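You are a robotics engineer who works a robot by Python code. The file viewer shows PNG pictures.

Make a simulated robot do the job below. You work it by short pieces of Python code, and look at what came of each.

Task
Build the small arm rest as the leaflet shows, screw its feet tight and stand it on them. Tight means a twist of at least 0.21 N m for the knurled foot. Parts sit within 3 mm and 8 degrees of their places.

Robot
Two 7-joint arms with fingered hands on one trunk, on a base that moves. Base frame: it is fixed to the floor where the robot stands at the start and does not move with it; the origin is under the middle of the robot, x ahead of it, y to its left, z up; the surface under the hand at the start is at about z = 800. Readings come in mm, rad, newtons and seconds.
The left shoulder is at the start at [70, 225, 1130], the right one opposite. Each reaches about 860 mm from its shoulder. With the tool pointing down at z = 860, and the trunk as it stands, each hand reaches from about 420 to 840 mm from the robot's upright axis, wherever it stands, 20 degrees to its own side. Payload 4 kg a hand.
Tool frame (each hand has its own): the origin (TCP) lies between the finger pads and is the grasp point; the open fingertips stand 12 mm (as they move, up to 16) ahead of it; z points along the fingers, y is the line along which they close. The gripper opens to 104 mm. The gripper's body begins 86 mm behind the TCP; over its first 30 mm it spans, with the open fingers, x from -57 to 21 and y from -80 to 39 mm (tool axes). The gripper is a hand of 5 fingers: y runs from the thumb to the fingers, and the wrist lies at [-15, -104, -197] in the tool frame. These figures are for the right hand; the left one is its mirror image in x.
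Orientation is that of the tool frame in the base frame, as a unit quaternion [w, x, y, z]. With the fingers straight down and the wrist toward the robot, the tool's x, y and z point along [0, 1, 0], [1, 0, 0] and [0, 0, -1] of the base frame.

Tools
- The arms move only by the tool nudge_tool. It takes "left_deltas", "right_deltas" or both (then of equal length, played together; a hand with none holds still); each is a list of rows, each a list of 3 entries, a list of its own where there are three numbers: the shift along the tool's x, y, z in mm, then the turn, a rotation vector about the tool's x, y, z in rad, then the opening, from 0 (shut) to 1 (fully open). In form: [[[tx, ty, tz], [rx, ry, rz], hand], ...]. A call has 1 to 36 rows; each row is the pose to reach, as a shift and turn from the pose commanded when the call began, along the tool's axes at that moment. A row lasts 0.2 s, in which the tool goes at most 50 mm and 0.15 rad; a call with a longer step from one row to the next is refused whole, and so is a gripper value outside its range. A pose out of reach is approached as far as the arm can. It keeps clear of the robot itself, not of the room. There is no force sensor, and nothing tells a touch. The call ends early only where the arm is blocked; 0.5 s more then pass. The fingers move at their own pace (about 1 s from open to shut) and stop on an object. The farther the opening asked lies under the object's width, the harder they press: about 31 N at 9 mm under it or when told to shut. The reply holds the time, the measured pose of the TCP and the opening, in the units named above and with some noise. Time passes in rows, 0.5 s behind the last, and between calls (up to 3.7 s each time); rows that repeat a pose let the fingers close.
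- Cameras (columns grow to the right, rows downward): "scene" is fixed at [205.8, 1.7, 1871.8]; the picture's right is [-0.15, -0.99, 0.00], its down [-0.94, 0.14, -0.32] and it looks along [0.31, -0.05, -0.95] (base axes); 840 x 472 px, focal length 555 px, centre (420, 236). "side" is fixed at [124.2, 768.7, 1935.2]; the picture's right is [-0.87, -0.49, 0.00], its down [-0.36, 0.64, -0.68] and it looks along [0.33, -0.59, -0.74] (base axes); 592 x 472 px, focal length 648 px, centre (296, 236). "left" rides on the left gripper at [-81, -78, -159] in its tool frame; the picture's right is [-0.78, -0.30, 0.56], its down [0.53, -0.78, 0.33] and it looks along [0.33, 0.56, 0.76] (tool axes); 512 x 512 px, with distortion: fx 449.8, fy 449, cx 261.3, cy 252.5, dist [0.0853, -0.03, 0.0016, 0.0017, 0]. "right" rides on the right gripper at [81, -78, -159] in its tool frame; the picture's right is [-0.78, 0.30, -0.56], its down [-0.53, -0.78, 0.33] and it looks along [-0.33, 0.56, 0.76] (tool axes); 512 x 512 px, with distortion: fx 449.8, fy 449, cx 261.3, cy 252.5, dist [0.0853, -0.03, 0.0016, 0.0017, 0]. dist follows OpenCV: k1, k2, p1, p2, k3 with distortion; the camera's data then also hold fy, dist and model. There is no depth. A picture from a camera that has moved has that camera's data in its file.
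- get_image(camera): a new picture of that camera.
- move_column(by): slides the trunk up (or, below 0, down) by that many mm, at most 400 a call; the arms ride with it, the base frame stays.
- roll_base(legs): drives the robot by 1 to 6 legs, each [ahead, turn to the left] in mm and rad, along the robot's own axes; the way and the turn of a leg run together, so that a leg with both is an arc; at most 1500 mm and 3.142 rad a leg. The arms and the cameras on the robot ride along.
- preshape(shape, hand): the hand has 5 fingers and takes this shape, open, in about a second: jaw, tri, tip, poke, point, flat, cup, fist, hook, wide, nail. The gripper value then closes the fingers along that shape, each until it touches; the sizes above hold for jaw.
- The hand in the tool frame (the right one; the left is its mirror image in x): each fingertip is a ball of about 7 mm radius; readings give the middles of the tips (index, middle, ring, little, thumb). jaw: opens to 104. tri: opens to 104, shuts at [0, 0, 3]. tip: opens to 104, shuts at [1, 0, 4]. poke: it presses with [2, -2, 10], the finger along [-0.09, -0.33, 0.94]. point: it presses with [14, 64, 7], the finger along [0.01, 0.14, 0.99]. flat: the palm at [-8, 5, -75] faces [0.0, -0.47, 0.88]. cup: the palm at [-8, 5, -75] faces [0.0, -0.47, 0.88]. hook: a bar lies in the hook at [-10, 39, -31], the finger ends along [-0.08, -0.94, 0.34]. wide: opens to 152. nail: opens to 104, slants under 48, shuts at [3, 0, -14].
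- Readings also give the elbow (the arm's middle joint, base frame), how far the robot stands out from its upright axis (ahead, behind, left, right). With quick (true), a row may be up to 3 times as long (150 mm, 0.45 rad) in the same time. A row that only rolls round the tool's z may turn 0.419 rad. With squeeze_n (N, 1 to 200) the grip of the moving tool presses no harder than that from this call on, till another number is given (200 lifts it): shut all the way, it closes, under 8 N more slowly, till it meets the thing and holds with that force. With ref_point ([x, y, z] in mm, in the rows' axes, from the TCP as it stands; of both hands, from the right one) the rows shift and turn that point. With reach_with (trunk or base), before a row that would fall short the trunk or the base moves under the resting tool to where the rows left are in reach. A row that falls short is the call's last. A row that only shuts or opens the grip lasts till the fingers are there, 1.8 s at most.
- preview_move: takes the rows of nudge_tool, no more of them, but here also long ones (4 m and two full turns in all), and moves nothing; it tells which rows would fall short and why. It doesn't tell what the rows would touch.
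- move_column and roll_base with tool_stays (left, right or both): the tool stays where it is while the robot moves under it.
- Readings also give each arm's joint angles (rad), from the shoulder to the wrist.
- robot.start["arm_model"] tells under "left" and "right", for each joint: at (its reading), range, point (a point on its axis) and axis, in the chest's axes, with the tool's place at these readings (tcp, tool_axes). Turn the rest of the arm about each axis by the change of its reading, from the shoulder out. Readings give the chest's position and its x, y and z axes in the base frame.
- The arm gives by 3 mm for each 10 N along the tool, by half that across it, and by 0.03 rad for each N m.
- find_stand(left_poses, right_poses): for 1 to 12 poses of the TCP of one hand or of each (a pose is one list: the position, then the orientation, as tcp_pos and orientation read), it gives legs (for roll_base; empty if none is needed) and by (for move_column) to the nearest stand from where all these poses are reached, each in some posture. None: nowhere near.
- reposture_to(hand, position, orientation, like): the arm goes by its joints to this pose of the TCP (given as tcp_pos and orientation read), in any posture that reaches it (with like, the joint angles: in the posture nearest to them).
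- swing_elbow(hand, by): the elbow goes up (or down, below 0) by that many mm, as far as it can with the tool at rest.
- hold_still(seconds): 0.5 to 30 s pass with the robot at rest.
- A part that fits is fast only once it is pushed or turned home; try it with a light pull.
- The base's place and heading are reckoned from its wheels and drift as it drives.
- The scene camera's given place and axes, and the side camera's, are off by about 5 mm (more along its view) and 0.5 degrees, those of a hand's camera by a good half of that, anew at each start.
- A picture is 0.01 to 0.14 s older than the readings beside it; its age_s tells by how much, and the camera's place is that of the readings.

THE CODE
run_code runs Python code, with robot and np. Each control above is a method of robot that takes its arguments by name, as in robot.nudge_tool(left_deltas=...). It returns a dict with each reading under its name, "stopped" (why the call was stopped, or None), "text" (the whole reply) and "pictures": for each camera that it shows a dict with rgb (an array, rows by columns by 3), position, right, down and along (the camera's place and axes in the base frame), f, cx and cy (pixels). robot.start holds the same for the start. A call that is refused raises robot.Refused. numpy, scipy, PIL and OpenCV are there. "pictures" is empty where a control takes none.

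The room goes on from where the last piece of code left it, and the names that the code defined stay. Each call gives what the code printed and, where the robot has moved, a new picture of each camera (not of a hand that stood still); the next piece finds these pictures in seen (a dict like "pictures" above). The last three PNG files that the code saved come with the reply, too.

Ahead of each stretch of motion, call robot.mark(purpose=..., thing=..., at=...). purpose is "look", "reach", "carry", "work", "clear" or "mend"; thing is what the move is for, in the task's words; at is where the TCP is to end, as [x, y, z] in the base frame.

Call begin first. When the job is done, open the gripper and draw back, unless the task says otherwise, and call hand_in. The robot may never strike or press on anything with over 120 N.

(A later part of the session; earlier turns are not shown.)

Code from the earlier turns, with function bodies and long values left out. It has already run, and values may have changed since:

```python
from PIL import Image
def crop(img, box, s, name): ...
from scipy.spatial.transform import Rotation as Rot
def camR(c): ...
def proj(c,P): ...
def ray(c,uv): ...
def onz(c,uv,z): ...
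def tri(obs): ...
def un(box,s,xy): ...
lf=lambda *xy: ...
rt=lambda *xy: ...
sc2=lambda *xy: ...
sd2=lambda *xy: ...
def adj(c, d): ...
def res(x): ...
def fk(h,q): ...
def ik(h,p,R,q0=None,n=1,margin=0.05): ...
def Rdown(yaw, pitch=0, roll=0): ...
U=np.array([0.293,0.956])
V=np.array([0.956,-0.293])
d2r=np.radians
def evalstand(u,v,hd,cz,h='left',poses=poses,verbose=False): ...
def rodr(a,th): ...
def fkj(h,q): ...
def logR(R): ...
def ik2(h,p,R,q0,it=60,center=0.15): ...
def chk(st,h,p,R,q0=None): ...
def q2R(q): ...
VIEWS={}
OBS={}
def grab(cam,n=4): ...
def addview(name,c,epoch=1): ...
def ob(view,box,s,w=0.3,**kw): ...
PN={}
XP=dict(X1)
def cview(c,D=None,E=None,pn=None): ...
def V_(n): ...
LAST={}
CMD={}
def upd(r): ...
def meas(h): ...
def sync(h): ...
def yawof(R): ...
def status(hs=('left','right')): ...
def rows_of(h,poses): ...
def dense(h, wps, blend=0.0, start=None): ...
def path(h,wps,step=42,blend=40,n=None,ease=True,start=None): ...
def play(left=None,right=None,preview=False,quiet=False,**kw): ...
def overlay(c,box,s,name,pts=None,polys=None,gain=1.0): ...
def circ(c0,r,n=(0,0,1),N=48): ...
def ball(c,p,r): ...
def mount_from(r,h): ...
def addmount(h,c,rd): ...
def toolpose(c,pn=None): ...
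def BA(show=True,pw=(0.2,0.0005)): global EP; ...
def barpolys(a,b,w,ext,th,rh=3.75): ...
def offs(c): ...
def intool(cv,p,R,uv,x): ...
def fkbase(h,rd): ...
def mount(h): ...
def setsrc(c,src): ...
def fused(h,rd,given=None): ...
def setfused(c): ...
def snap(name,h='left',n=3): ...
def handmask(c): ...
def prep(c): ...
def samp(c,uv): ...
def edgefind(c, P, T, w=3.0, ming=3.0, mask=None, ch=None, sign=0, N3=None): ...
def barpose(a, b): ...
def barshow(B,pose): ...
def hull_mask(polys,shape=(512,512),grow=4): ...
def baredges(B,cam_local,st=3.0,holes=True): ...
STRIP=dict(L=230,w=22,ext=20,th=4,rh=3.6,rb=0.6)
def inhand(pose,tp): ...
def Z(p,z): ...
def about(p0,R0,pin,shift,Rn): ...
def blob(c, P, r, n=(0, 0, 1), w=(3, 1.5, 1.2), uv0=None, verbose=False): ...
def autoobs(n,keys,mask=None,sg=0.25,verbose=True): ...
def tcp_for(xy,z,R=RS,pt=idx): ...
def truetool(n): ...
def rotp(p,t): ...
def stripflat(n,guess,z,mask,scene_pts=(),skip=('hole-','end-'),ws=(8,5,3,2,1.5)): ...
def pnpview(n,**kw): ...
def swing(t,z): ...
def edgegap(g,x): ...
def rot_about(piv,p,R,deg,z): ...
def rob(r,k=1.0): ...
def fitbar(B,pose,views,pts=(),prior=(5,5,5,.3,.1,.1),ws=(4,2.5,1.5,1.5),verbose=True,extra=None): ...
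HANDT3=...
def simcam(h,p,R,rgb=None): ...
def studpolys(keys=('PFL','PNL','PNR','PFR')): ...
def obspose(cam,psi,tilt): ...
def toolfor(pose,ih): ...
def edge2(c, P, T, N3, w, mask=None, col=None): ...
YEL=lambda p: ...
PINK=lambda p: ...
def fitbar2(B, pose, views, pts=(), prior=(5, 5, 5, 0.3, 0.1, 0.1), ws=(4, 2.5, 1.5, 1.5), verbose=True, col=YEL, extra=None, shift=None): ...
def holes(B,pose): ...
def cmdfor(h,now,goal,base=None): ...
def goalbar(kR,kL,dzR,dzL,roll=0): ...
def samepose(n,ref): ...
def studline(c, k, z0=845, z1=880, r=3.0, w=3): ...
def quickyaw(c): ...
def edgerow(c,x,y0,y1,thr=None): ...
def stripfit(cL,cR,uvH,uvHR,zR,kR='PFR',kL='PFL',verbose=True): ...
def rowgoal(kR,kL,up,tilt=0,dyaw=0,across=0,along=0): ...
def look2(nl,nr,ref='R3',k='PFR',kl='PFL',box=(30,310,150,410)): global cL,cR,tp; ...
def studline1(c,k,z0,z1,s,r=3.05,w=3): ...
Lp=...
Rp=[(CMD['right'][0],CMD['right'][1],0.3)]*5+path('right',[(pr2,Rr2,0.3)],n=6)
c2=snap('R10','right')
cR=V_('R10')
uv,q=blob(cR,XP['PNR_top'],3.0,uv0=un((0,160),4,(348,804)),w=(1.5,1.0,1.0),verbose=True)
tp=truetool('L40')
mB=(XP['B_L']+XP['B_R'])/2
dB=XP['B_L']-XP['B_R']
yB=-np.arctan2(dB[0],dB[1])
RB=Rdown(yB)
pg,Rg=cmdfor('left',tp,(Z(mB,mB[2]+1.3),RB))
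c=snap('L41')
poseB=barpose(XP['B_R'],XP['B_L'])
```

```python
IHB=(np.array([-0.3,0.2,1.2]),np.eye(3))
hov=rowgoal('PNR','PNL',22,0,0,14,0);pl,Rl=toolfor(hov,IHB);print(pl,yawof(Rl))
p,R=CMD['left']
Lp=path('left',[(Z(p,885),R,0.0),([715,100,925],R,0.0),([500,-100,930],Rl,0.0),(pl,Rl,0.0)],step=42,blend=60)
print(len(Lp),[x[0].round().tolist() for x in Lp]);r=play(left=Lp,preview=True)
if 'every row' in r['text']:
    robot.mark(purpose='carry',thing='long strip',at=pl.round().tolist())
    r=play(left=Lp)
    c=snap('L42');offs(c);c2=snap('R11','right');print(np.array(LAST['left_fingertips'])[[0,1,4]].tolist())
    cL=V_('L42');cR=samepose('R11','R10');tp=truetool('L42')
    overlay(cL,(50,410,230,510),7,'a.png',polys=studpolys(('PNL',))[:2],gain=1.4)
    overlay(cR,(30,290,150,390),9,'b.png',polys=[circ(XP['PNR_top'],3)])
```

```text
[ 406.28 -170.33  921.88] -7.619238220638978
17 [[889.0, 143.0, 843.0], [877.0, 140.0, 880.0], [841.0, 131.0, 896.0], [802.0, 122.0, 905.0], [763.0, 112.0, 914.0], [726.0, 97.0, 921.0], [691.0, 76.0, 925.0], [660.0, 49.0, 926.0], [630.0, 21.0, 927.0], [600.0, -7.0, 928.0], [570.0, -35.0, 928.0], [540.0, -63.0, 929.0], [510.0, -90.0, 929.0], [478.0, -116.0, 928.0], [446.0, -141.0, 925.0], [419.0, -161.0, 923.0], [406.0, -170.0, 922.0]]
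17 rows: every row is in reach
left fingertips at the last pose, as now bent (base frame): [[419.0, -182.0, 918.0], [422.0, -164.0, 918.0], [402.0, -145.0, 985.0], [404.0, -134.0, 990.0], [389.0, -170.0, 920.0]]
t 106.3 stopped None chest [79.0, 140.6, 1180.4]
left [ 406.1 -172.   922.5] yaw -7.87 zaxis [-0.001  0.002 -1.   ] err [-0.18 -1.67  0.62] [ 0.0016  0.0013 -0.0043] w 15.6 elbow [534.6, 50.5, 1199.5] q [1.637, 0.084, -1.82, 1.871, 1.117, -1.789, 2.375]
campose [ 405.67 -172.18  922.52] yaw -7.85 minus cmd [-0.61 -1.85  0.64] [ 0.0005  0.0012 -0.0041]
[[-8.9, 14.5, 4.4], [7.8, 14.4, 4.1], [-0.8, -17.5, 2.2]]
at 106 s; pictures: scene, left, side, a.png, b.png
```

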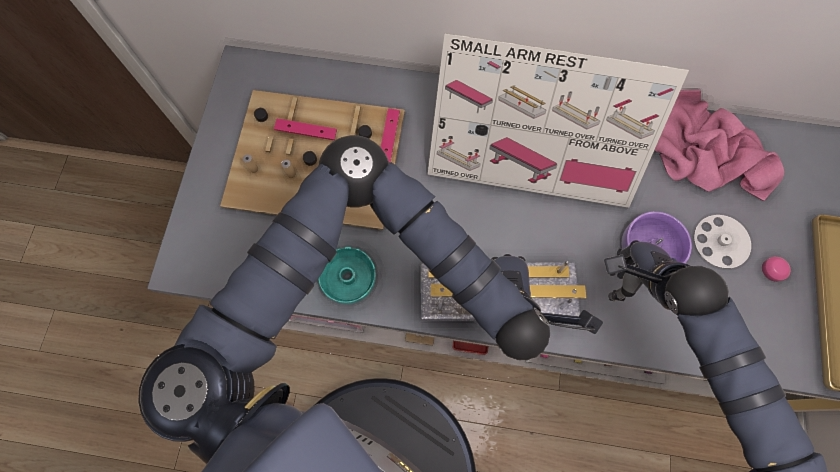

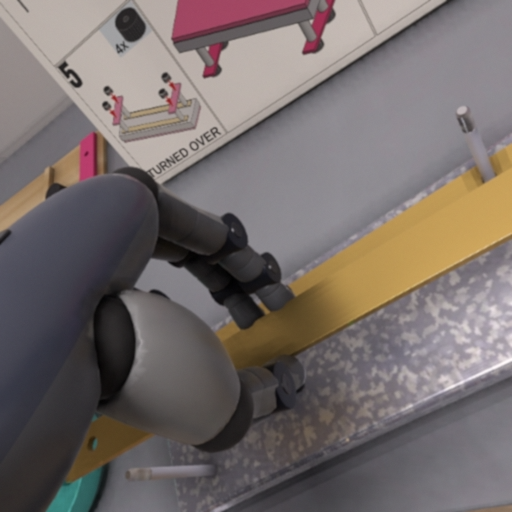

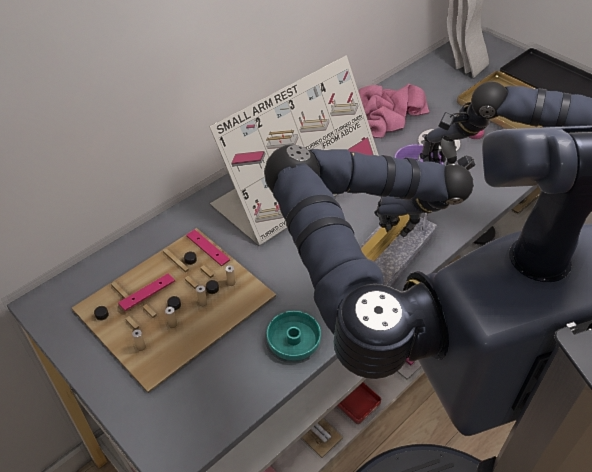

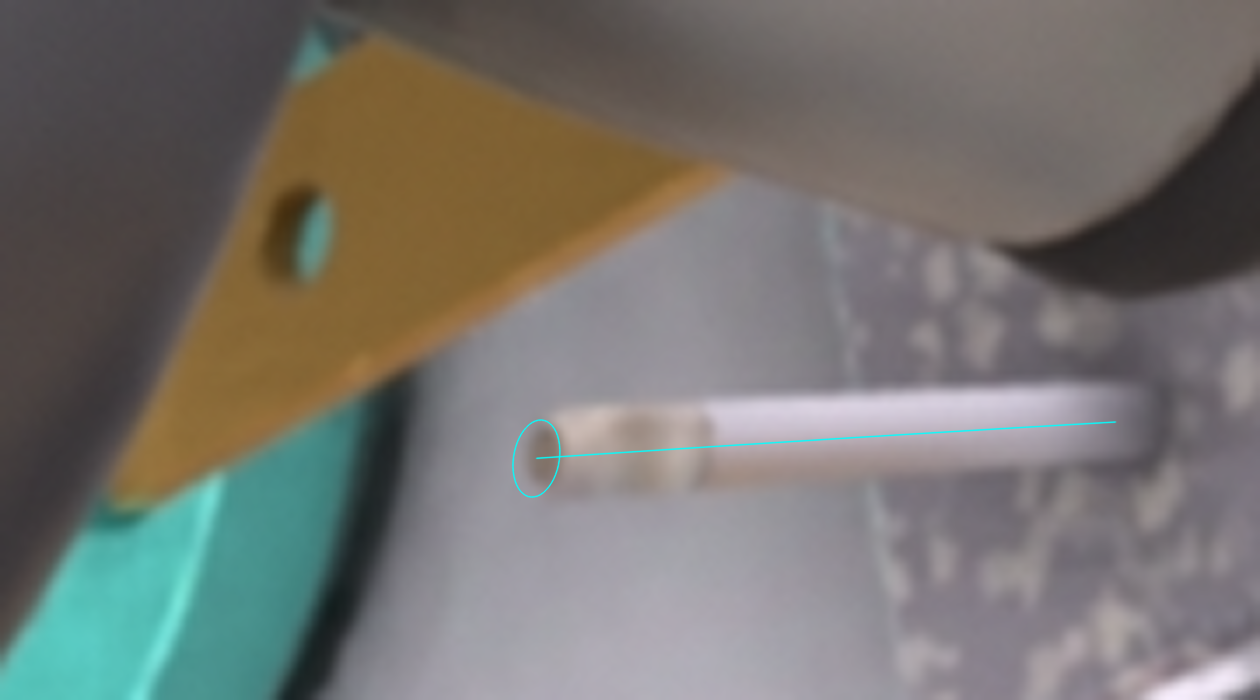

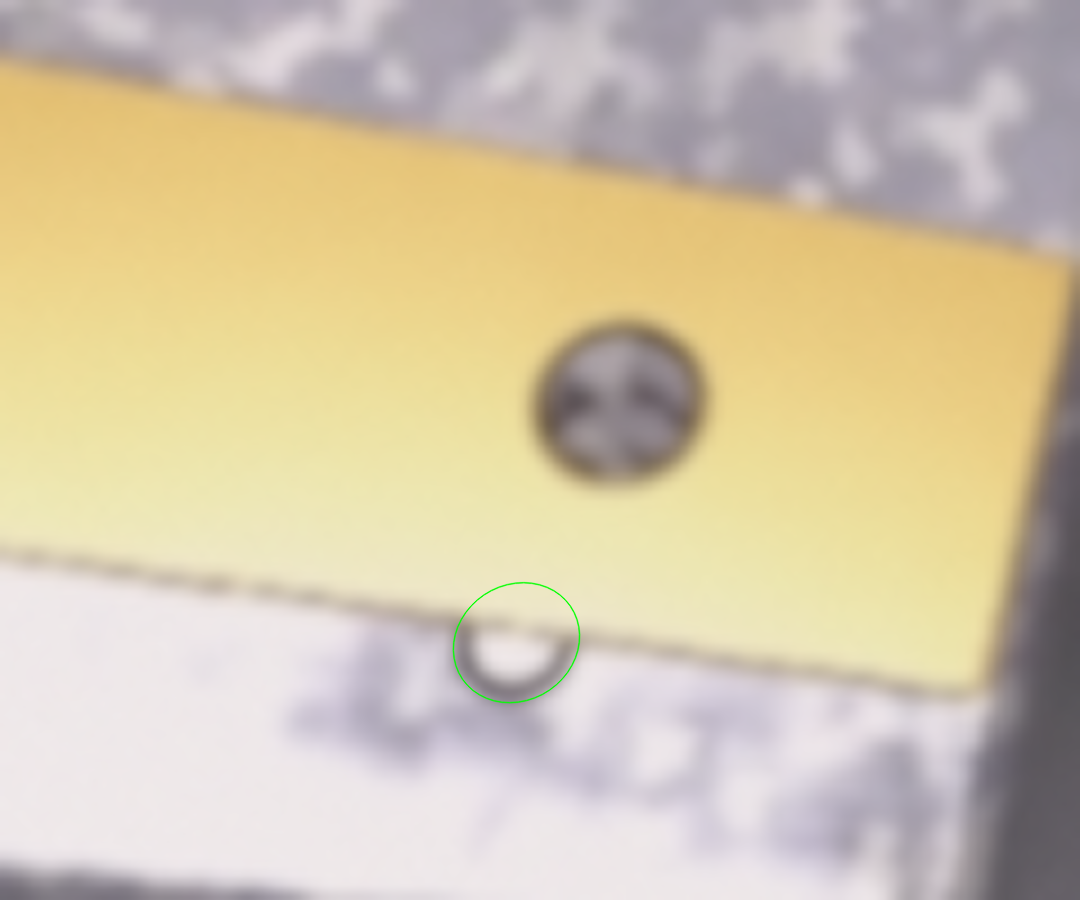

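```python
ob('L42',(50,410),7,0.35,PNL_top=(543,453))
uv,q=blob(cL,XP['PFR_top'],2.1,verbose=True);print(uv,proj(cL,XP['PFR_top']));OBS['L42']['PFR_top']=(uv,0.25)
BA(show=['PF','PN'],pw=(0.35,0.001));print(PN['L42'],PN['R10'])
cL=V_('L42');cR=samepose('R11','R10');tp=truetool('L42')
uvH=un((50,410),7,(297,238));uvHR=un((30,290),9,(619,403))
def stripfit2(cL,cR,uvH,uvHR,zR,kR='PNR',kL='PNL',verbose=True):
    hr=onz(cR,uvHR,zR);zs=np.arange(zR-40,zR+40,.1);z=zs[np.argmin([abs(np.linalg.norm(onz(cL,uvH,z)-hr)-230) for z in zs])]
    g=barpose(hr,onz(cL,uvH,z));print(inhand(g,tp)[0])
    ps=fitbar2(STRIP,g,[(cL,HANDT3,('end','hole','side-1'),0.2),(cR,None,('end','hole','side'),0.3)],pts=[(cL,[115,0,0],uvH,0.3),(cR,[-115,0,0],uvHR,0.15)],ws=(4,3,2,1.5),shift=0.4,verbose=verbose,prior=(5,5,5,.02,.1,.1))
    hl,hr=holes(STRIP,ps);u=XP[kL+'_top']-XP[kR+'_top'];u/=np.linalg.norm(u);A=np.array([[u[1],-u[0],0],u,[0,0,1]])
    print('across,along,up  L',A@(hl-XP[kL+'_top']),' R',A@(hr+fitbar2.shift-XP[kR+'_top']));return ps
pose42=stripfit2(cL,cR,uvH,uvHR,921);IH42=inhand(pose42,tp)
overlay(cL,(0,80,512,512),2.5,'a.png',polys=barshow(STRIP,pose42)+[circ(XP['PFR_top'],2.1)])
```

```text
r 1.99 q 0.13 n 32
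[461.95 110.43] [[459.52 112.52]]
  tip L2 [1.67 1.56]
  tip L2 [ 0.13 -0.33]
  tip L3 [ 1.09 -1.44]
  tip L3 [-0.08  3.68]
cost 74.9 n 335 EP [ 0.04 -0.66] 0.5446259836268127
scene [-5.23 -2.41  7.44] [ 0.   -0.06 -0.08] +- [2.43 2.43 1.32] [0.13 0.12 0.1 ]
side [-0.03 -0.09  9.  ] [ 0.26 -0.01  0.07] +- [2.84 2.92 1.74] [0.12 0.12 0.1 ]
left [ 0.19 -1.01  2.1 ] [-0.06 -0.16  0.04] +- [0.53 0.48 0.76] [0.06 0.06 0.05]
right [-2.96 -0.43 -1.03] [ 0.28  0.07 -0.15] +- [0.84 0.77 0.98] [0.12 0.12 0.1 ]
PFL_b [476.62 -64.39 830.49] +- [2.56 2.76 4.57]
PFL_top [477.15 -64.32 898.75] +- [0.46 0.51 0.88]
PFR_top [ 446.75 -292.34  898.78] +- [0.46 0.5  0.88]
PNL_b [406.33 -55.56 830.49] +- [2.36 2.69 4.57]
PNL_top [407.7  -55.05 898.77] +- [0.46 0.52 0.87]
PNR_b [ 376.86 -283.53  830.49] +- [2.39 3.24 4.57]
PNR_top [ 377.28 -283.09  898.78] +- [0.47 0.52 0.87]
[ 0.13  0.59 -0.18  0.   -0.    0.  ] [ 0.19  0.28 -0.17  0.   -0.    0.  ]
in hand [-1.08 -0.38  1.68] deg [-0.08 -0.2   0.63]
[-1.08 -0.38  1.68]
   left side+1 4 out 0.01 sd 0.14;
    pt left [115, 0, 0] [0. 0.]
    pt right [-115, 0, 0] [-0. -0.]
    moved [-0.01  0.04  0.76] [-0.    0.38 -0.02] sd [0.4  0.25 0.47] [1.14 0.24 0.13] view shift [0.01 0.   0.  ] [0.4 0.4 0.4]
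across,along,up  L [14.8  -1.73 21.63]  R [11.47 -1.64 20.7 ]
in hand [-1.09 -0.34  2.45] deg [-0.08  0.18  0.61]
at 106 s; pictures: a.png
```

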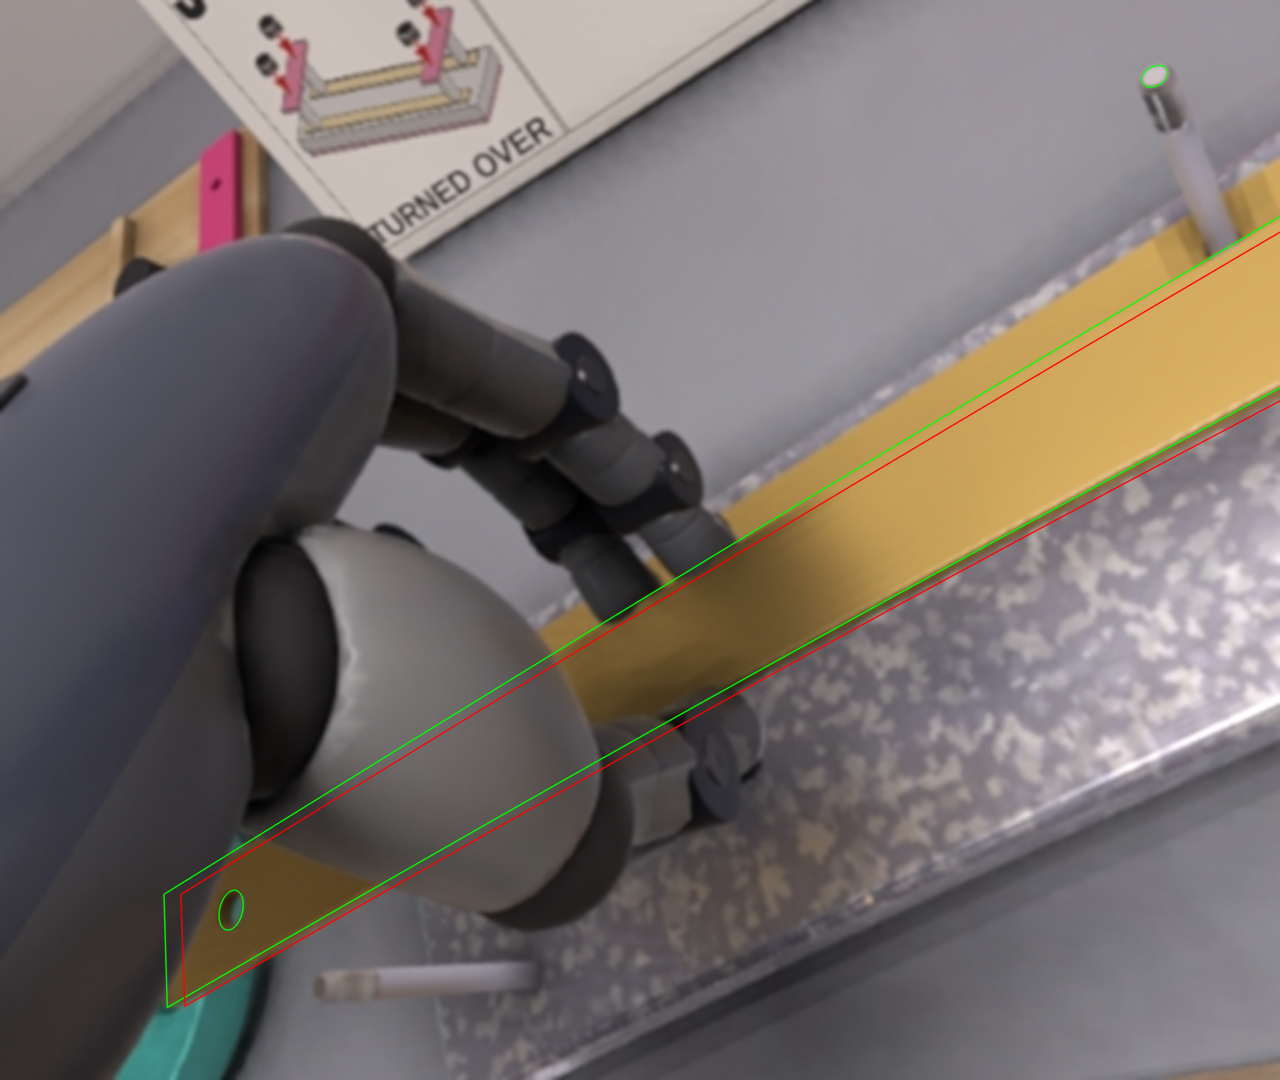

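```python
robot.mark(purpose='carry',thing='long strip',at=[392,-169,843])
seq=[(19,1.3,-0.2,7.5),(14,3.0,0.8,2),(9,3.9,1.2,0),(7.5,4.2,0.6,0),(7.5,4.2,-0.1,0),(7.5,4.2,-0.8,0)]
Lp=[(*cmdfor('left',pose42,rowgoal('PNR','PNL',u,t,y,a,-0.3)),0.0) for u,t,y,a in seq]
r=play(left=Lp)
look2('L43','R12','R10','PNR','PNL')
```

```text
t 108.5 stopped None chest [80.2, 141.5, 1180.1]
left [ 393.7 -167.9  908.6] yaw -7.79 zaxis [ 0.01   0.067 -0.998] err [ 0.27 -0.54  0.23] [-0.0011  0.0001 -0.0035] w 16.1 elbow [521.8, 35.6, 1195.0] q [1.628, 0.024, -1.848, 1.829, 1.161, -1.808, 2.372]
campose [ 393.86 -168.26  908.92] yaw -7.84 minus cmd [ 0.43 -0.91  0.55] [-0.0018  0.001  -0.0043]
[[-8.9, 14.5, 4.4], [7.8, 14.4, 4.1], [-0.8, -17.5, 2.2]]
at 108 s; pictures: scene, left, side, a.png, b.png
```

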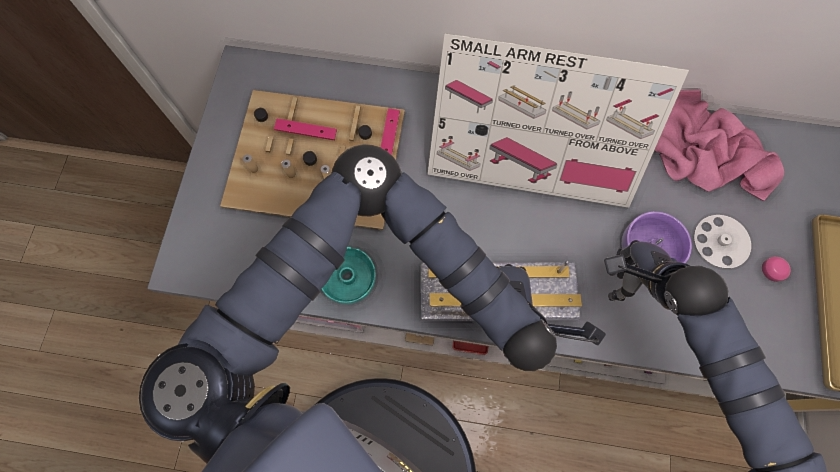

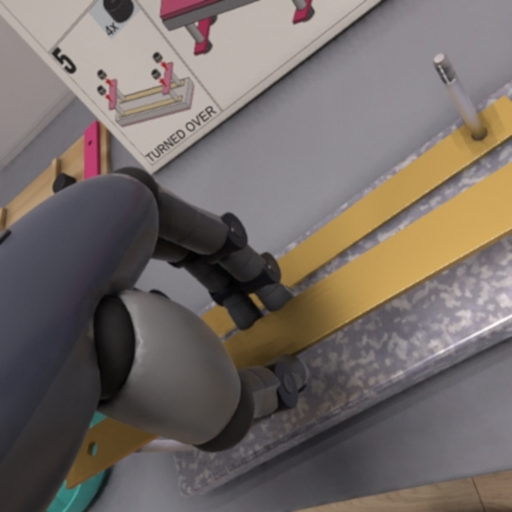

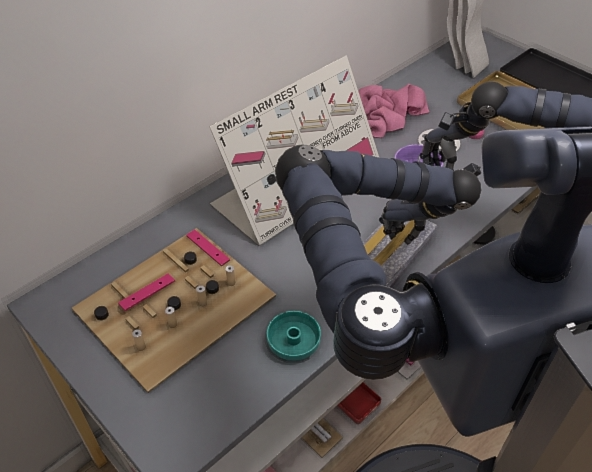

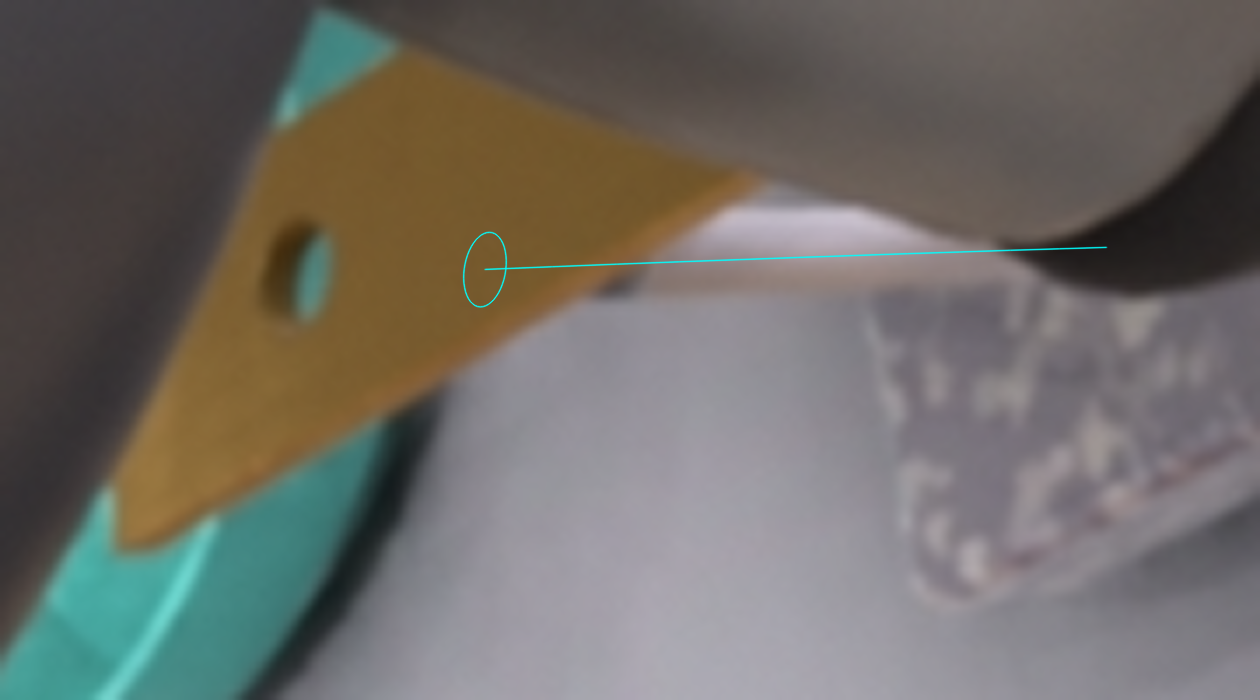

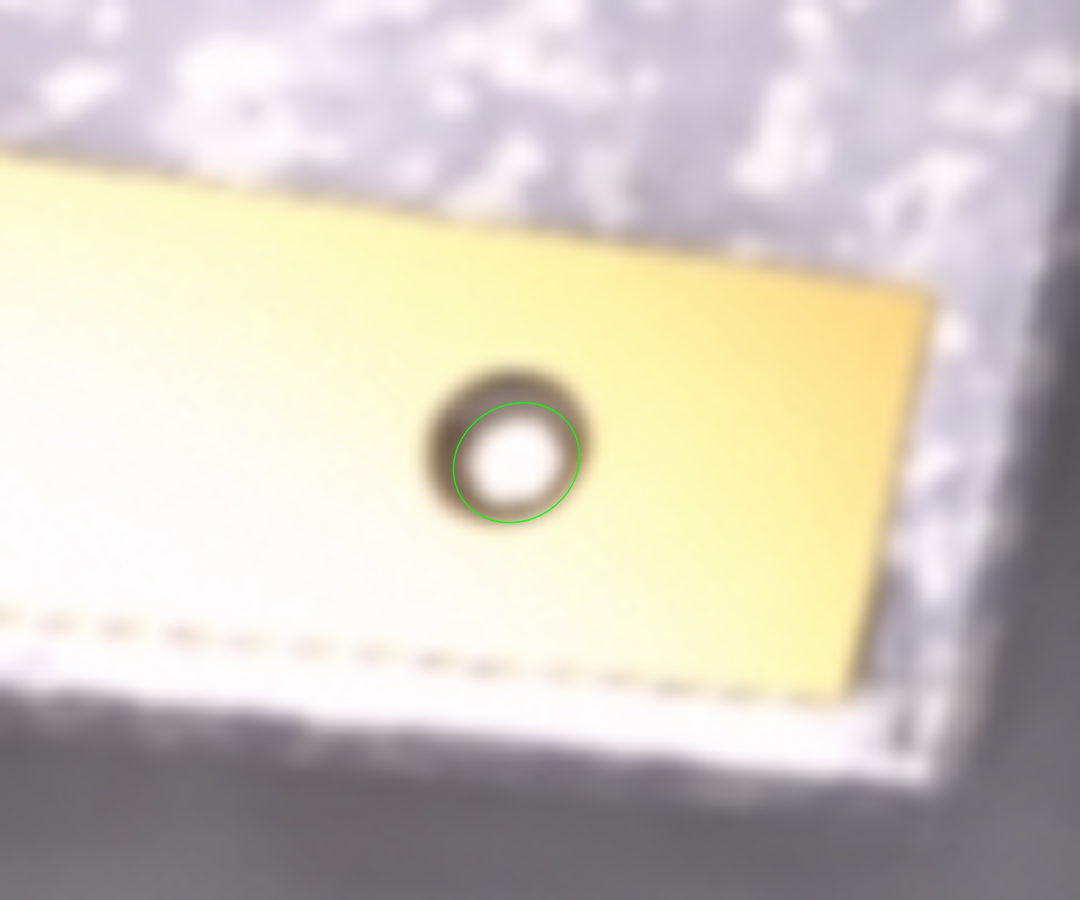

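```python
uv,q=blob(cL,XP['PFR_top'],2.1,verbose=True);print(uv,proj(cL,XP['PFR_top']));OBS['L43']['PFR_top']=(uv,0.25)
print(studline(cL,'PNL',866,880))
uvH=un((50,410),7,(296,273));uvHR=un((30,310),9,(507,448))
pose43=stripfit(cL,cR,uvH,uvHR,898,'PNR','PNL');IH43=inhand(pose43,tp)
```

```text
r 1.97 q 0.14 n 32
[439.13  58.22] [[439.17  60.7 ]]
(array([-0.88,  0.47,  0.  ]), np.float64(-0.6036285839077469), np.float64(3.054967599719937))
   left side-1 47 out -0.02 sd 0.23;   left side+1 31 out -0.00 sd 0.11;
    pt left [115, 0, 0] [ 0.02 -0.01]
    pt right [-115, 0, 0] [-0.01  0.01]
    moved [-0.05  0.22 -0.68] [ 2.94 -0.32 -0.11] sd [0.57 0.26 0.6 ] [0.9  0.28 0.13] view shift [-0.44  0.2  -0.  ] [0.47 0.56 0.6 ]
across,along,up  L [ 0.27 -0.07 15.88]  R [0.65 0.64 0.52]
in hand [-0.9  -0.56  1.88] deg [ 2.98 -0.04 -0.45]
at 108 s; pictures: none, as the robot has not moved
```

```python
now=(pose43[0]+[-0.28,0.1,0],pose43[1]@Rot.from_euler('x',d2r(-2.0)).as_matrix())
seq=[(5,3.3,0),(2,2.4,-0.1),(-0.5,1.6,-0.1),(-3,0.8,-0.1),(-5.5,0.1,-0.1)]
Lp=[(*cmdfor('left',now,rowgoal('PNR','PNL',u,t,y,0,0)),0.0) for u,t,y in seq]
r=play(left=Lp)
look2('L44','R13','R10','PNR','PNL')
```

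```text
t 109.7 stopped None chest [80.3, 141.4, 1180.0]
left [ 393.2 -167.3  895. ] yaw -7.87 zaxis [ 0.014  0.005 -1.   ] err [0.2  0.19 0.43] [0.0029 0.0034 0.0006] w 16.1 elbow [526.0, 40.9, 1183.0] q [1.602, 0.037, -1.878, 1.868, 1.087, -1.782, 2.44]
campose [ 393.61 -167.77  895.09] yaw -7.87 minus cmd [ 0.62 -0.28  0.52] [0.0021 0.0021 0.0005]
[[-8.9, 14.5, 4.4], [7.8, 14.4, 4.1], [-1.3, -17.3, 3.3]]
at 110 s; pictures: scene, left, side, a.png, b.png
```

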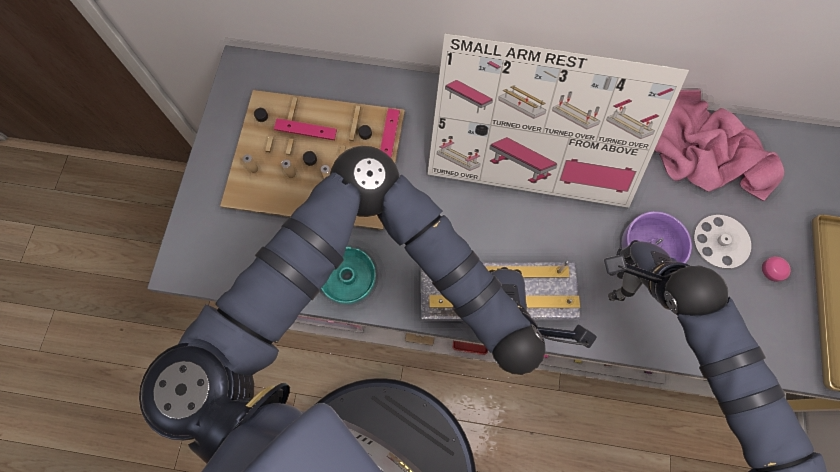

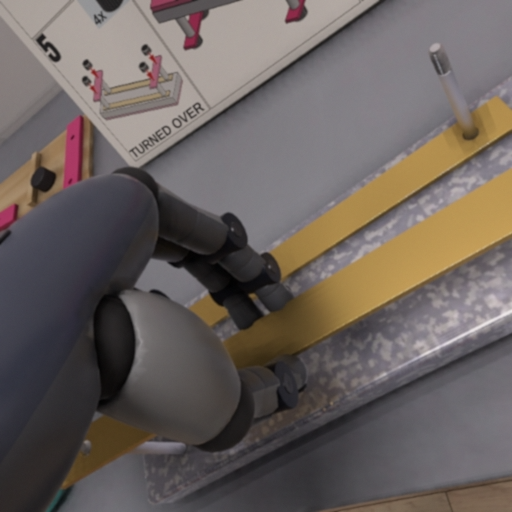

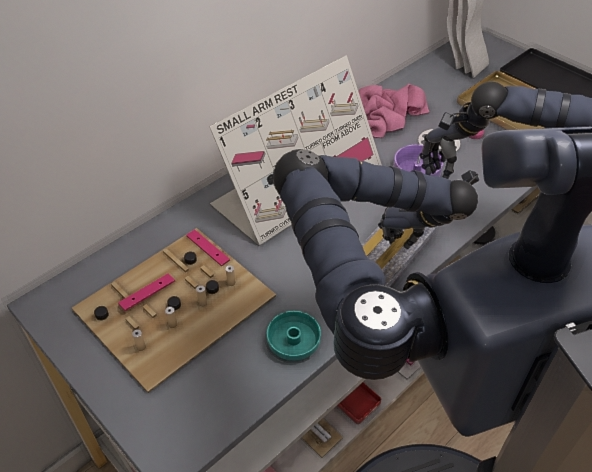

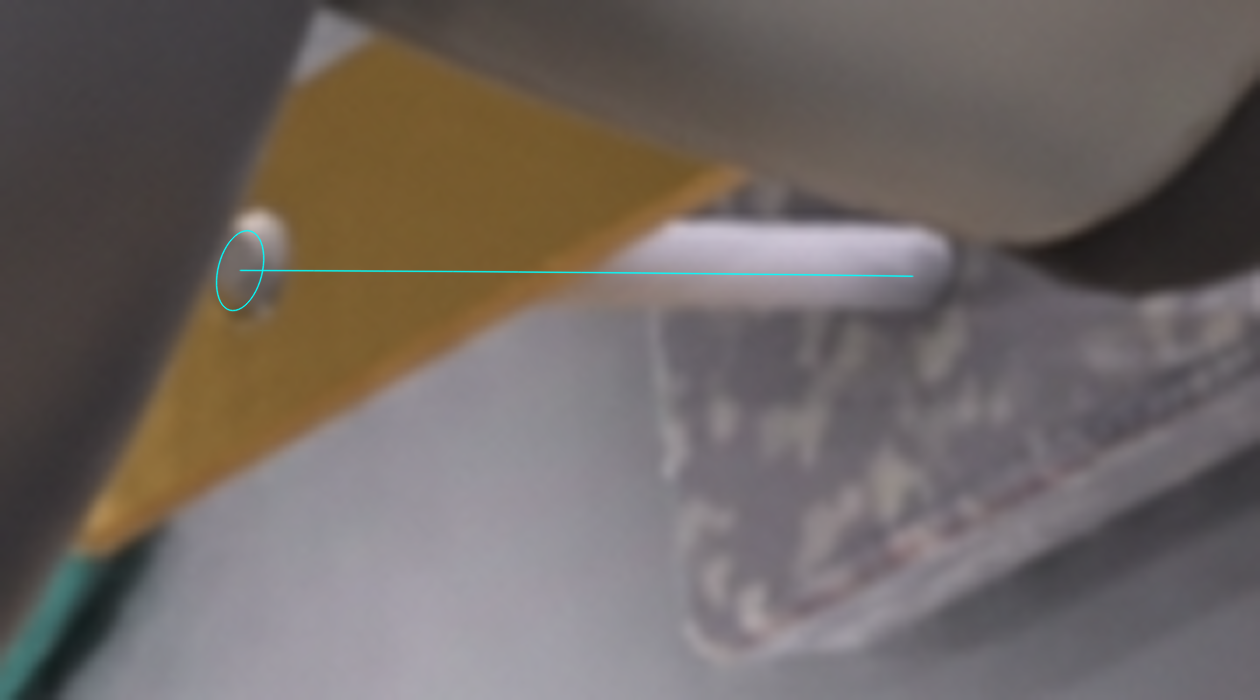

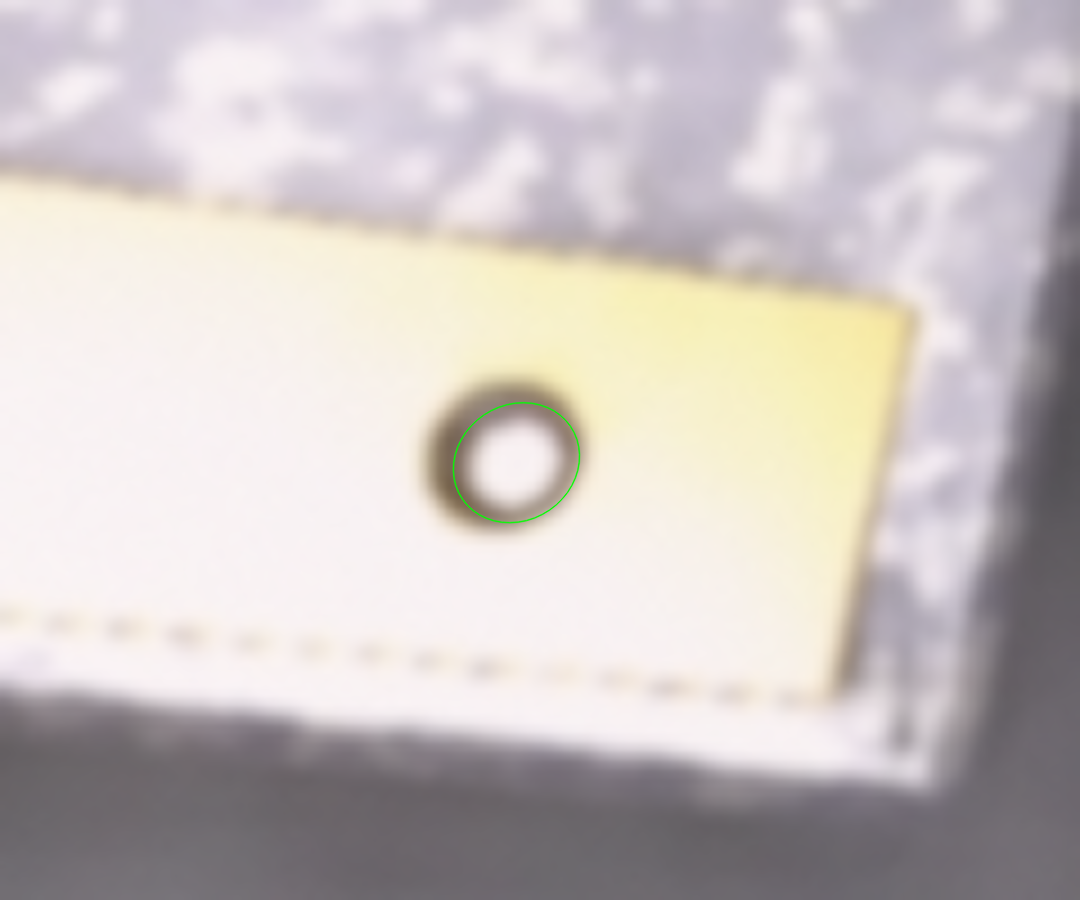

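```python
uv,q=blob(cL,XP['PFR_top'],2.1);OBS['L44']['PFR_top']=(uv,0.25)
p,R=CMD['left'];p=p+[0,-0.3,0]
robot.mark(purpose='carry',thing='long strip',at=[393,-168,843])
r=play(left=[(Z(p,z),R,0.0) for z in(886,871,857,847,842.5)]+[(Z(p,842.5),R,0.38)])
c=snap('L45');offs(c);print(np.array(LAST['left_fingertips'])[[0,1,4]].tolist())
overlay(V_('L45'),(0,0,512,512),2,'a.png')
print(XP['S1'],XP['S2'],XP['S3'],XP['S4'])
```

```text
t 112.2 stopped None chest [78.9, 140.7, 1182.3]
left [ 392.4 -168.4  844.1] yaw -7.70 zaxis [ 0.018  0.    -1.   ] err [-0.6  -0.61  1.6 ] [-0.0016 -0.0005  0.0033] w 41.2 elbow [519.4, 31.7, 1157.9] q [1.508, 0.012, -1.965, 1.805, 0.99, -1.723, 2.47]
campose [ 392.71 -168.74  843.95] yaw -7.72 minus cmd [-0.29 -0.95  1.45] [-0.001   0.0002  0.003 ]
[[-8.3, 28.1, 4.6], [8.6, 27.7, 3.9], [-0.4, -28.4, 3.4]]
[756.3  285.4  856.66] [734.71 208.39 856.64] [712.47 131.61 856.62] [690.11  54.68 856.55]
at 112 s; pictures: scene, left, side, a.png
```

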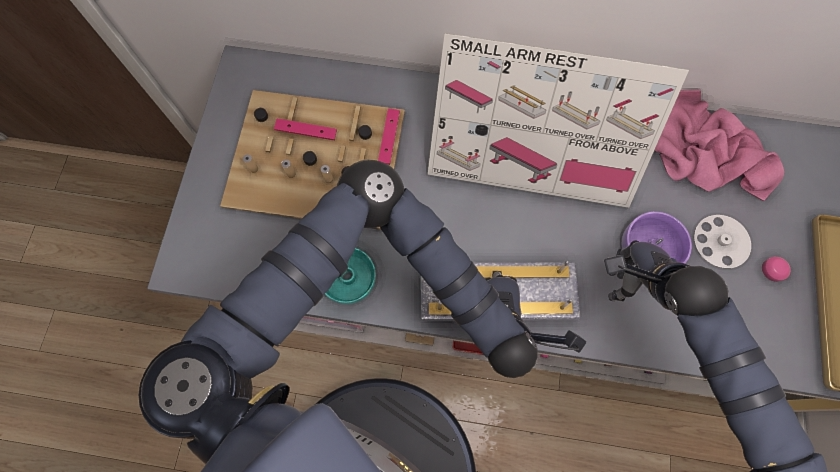

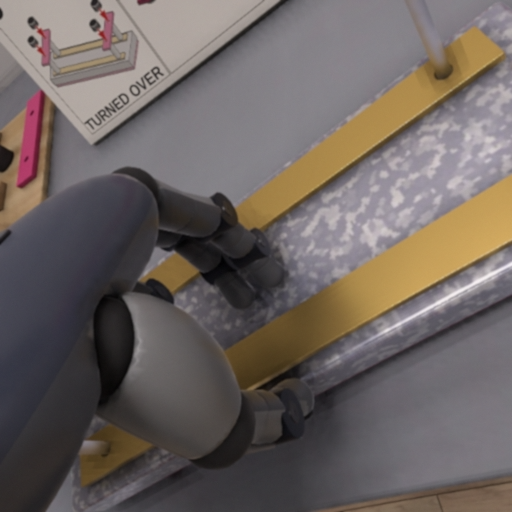

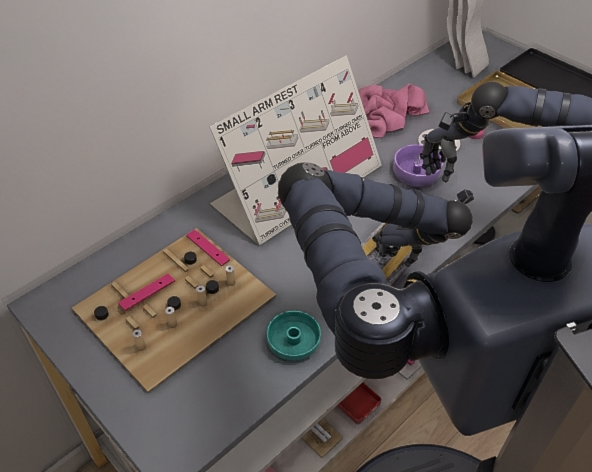

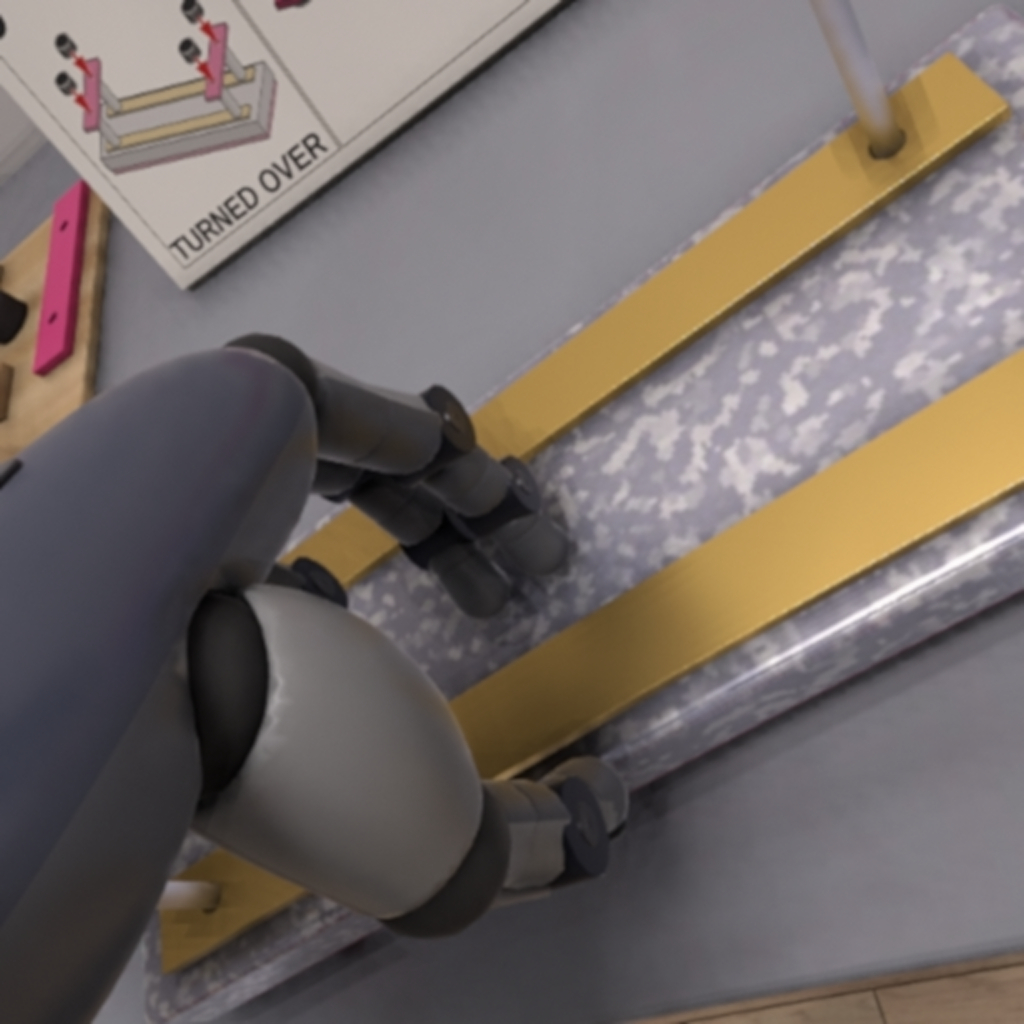

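```python
def lookpose(cam,target,uv,up=(0,0,1),roll=0):
    # right-hand pose whose camera at cam sees target at pixel uv, with the tool's z as near to straight down as can be
    t,M=mount('right');d=np.array([(uv[0]-261)/450,(uv[1]-252)/450,1.]);d/=np.linalg.norm(d);dt=M.T@d
    w=np.array(target,float)-cam;w/=np.linalg.norm(w)
    R=Rot.align_vectors([w,[0,0,-1.]],[dt,[0,0,1.]],weights=[1000,1])[0].as_matrix();R=Rot.from_rotvec(w*d2r(roll)).as_matrix()@R
    return np.array(cam)-R@t,R
def handpts(p,R,h='right'):
    s=1 if h=='right' else -1
    return np.array([p+R@[s*x,y,z] for x,y,z in[(6,25,11),(-28,25,8),(-58,30,-12),(0,-30,10),(20,70,-50),(-58,70,-50),(0,-68,-60),(-15,-104,-197)]])
ims=[]
for cam,uv in(([350,-540,1040],(130,150)),([330,-520,1010],(130,170))):
    pr3,Rr3=lookpose(np.array(cam,float),[415,-230,890],uv);print(pr3,yawof(Rr3),Rr3[:,2]);print(handpts(pr3,Rr3).round())
    ims.append(overlay(simcam('right',pr3,Rr3,VIEWS['R10']['rgb']),(0,0,512,512),1.5,None,polys=studpolys()))
    print(robot.preview_move(right_deltas=rows_of('right',[(pr3,Rr3,0.3)]))['text'][:300])
Image.fromarray(np.hstack(ims)).save('a.png')
```

```text
[ 458.65 -419.46  934.15] 76.82666634344045 [ 0.09  0.45 -0.89]
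[[ 459. -392.  936.]
 [ 492. -400.  938.]
 [ 520. -412.  958.]
 [ 454. -441.  912.]
 [ 449. -377. 1011.]
 [ 525. -394. 1010.]
 [ 439. -505.  956.]
 [ 434. -601. 1062.]]
right hand would fall short: row 1 (row 1: the arm is stretched; short by 21.0 mm and 0.367 rad; no clear posture reaches the last pose from here; it does with the base 100.0 mm ahead and 0.0 to the left and the trunk moved by -150.0; with reach_with the robot looks for a place from which the rows a
[ 448.41 -395.74  920.13] 74.81761594195241 [ 0.15  0.52 -0.84]
[[ 450. -368.  924.]
 [ 482. -379.  927.]
 [ 509. -393.  947.]
 [ 443. -415.  895.]
 [ 437. -360. 1000.]
 [ 512. -381. 1001.]
 [ 424. -482.  934.]
 [ 410. -587. 1029.]]
right hand would fall short: row 1 (row 1: the arm is stretched; short by 12.0 mm and 0.262 rad; no clear posture reaches the last pose from here; it does with the base 100.0 mm ahead and 0.0 to the left; it does with the tool turned by [-0.436, -0.192, -0.209] rad about the base axes; with reach_wi
at 112 s; pictures: scene, side, a.png
```

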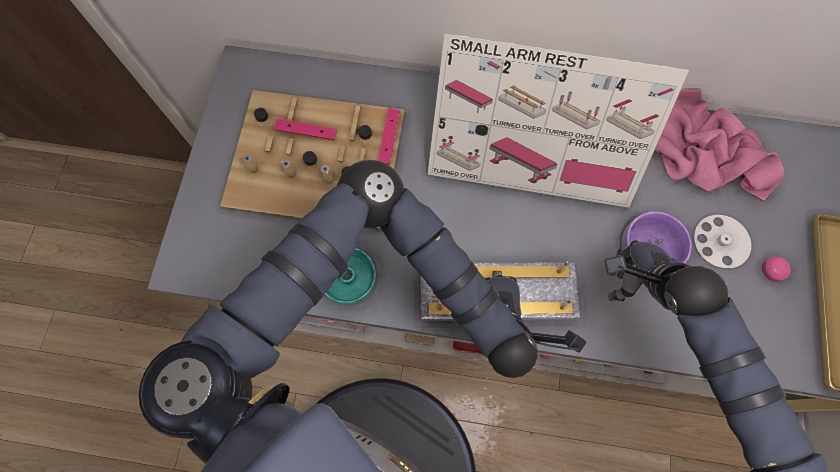

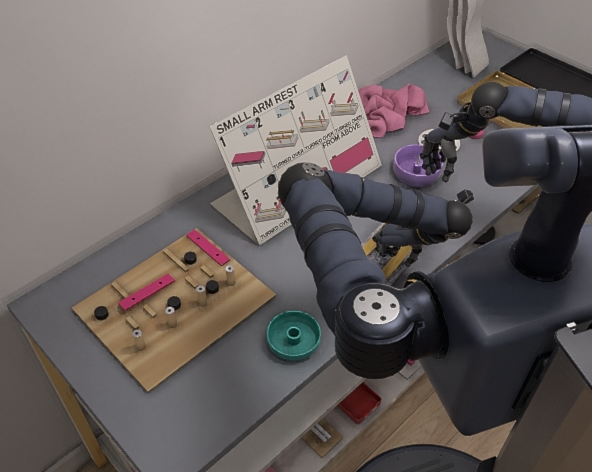

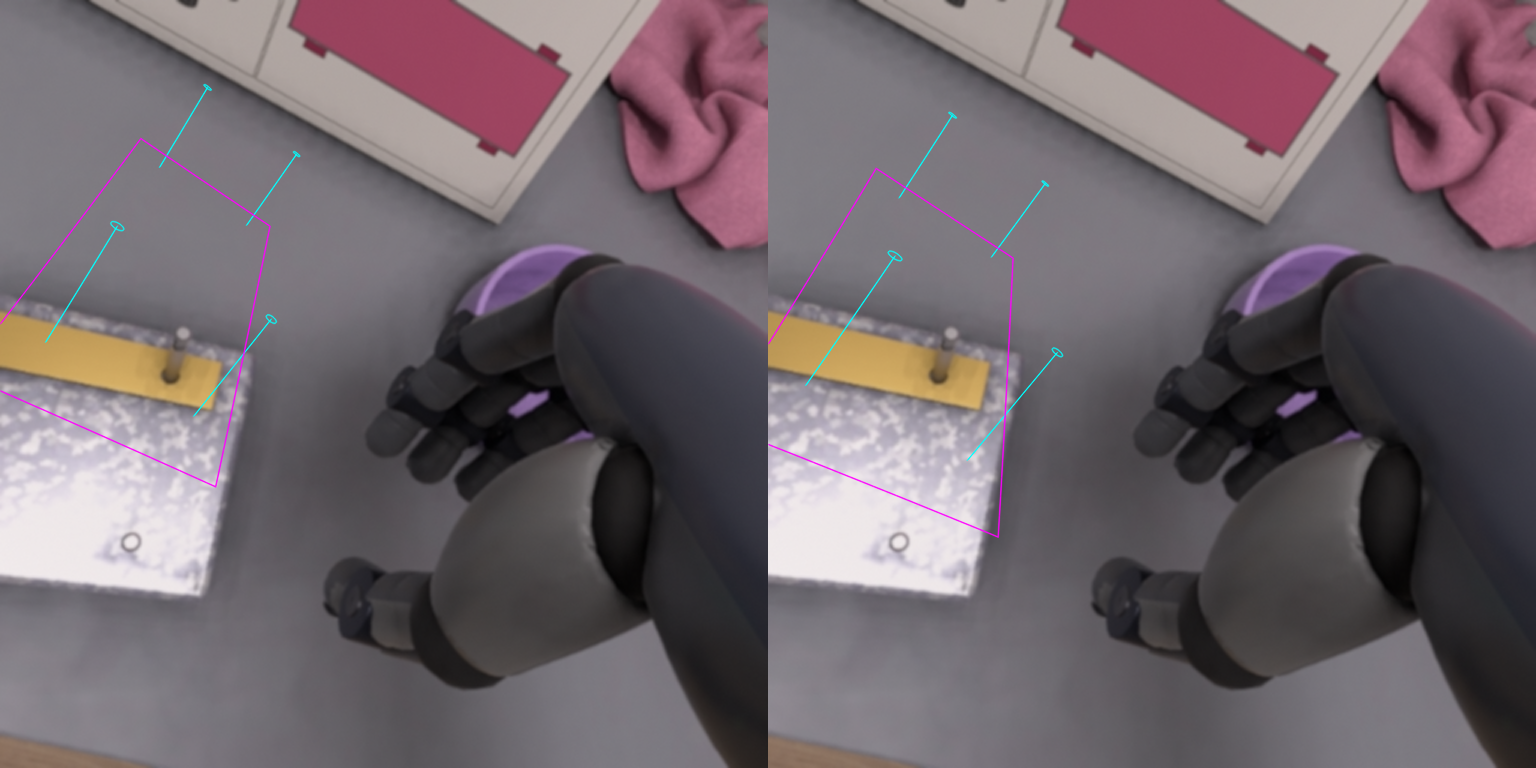

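```python
ST=(np.array([79.5,141.5,0])@np.r_[U[:2],0],np.array([79.5,141.5,0])@np.r_[V[:2],0],-41.4,1180.)
qR=np.array(LAST['right_joint angles'])
print(chk(ST,'right',*CMD['right'],q0=qR))
res=[]
tg=np.array([415,-260,890.])
for az in(45,55,65,75):
  for el in(22,30):
    for dist in(300,350):
      for uv in((90,110),(90,200),(180,140)):
        for roll in(-25,0,25):
            cam=tg-dist*np.array([np.cos(d2r(el))*np.cos(d2r(az)),np.cos(d2r(el))*np.sin(d2r(az)),-np.sin(d2r(el))])
            p,R=lookpose(cam,tg,uv,roll=roll);H=handpts(p,R)
            clr=min(np.linalg.norm((H-XP[k+'_top'])[:,:2],axis=1).min() for k in('PNR','PFR'))
            if clr<115 or H[:,2].min()<885: continue
            e,q,mg,elb=chk(ST,'right',p,R,q0=qR)
            if np.max(e)<0.5 and np.min(mg)>0.08: res.append((az,el,dist,uv,roll,round(clr),np.round(np.min(mg),2),p.round(),round(yawof(R))))
for x in res:print(x)
```

```text
(np.float64(2.910545252443475e-13), array([ 1.49,  0.83, -1.51,  1.73,  1.38, -1.17,  0.69]), array([1.48, 1.23, 1.06, 0.79, 1.49, 0.83, 2.31]), array([   9.77, -402.43, 1161.09]))
(45, 22, 350, (90, 110), -25, 123, np.float64(0.62), array([ 365., -460.,  953.]), 55)
(45, 22, 350, (90, 110), 0, 148, np.float64(0.58), array([ 344., -463.,  913.]), 33)
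(45, 22, 350, (90, 200), 0, 126, np.float64(0.46), array([ 355., -438.,  943.]), 42)
(45, 22, 350, (90, 200), 25, 138, np.float64(0.5), array([ 336., -437.,  911.]), 17)
(45, 30, 350, (90, 110), 0, 136, np.float64(0.66), array([ 347., -459.,  939.]), 34)
(45, 30, 350, (90, 110), 25, 156, np.float64(0.66), array([ 314., -450.,  909.]), 15)
(45, 30, 350, (90, 200), 25, 134, np.float64(0.6), array([ 340., -434.,  936.]), 19)
(45, 30, 350, (180, 140), 25, 117, np.float64(0.5), array([ 317., -426.,  917.]), 31)
(55, 22, 350, (90, 110), -25, 130, np.float64(0.36), array([ 400., -466.,  953.]), 65)
(55, 22, 350, (90, 110), 0, 152, np.float64(0.3), array([ 380., -472.,  913.]), 43)
(55, 22, 350, (90, 200), 0, 133, np.float64(0.18), array([ 387., -446.,  943.]), 52)
(55, 22, 350, (180, 140), 0, 118, np.float64(0.23), array([ 372., -449.,  916.]), 61)
(55, 30, 350, (90, 110), 0, 137, np.float64(0.42), array([ 383., -468.,  939.]), 44)
(55, 30, 350, (90, 110), 25, 158, np.float64(0.41), array([ 348., -465.,  909.]), 25)
(55, 30, 350, (90, 200), 0, 117, np.float64(0.31), array([ 392., -438.,  965.]), 52)
(55, 30, 350, (90, 200), 25, 140, np.float64(0.34), array([ 371., -444.,  936.]), 29)
(55, 30, 350, (180, 140), 25, 123, np.float64(0.27), array([ 347., -441.,  917.]), 41)
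at 112 s; pictures: none, as the robot has not moved
```

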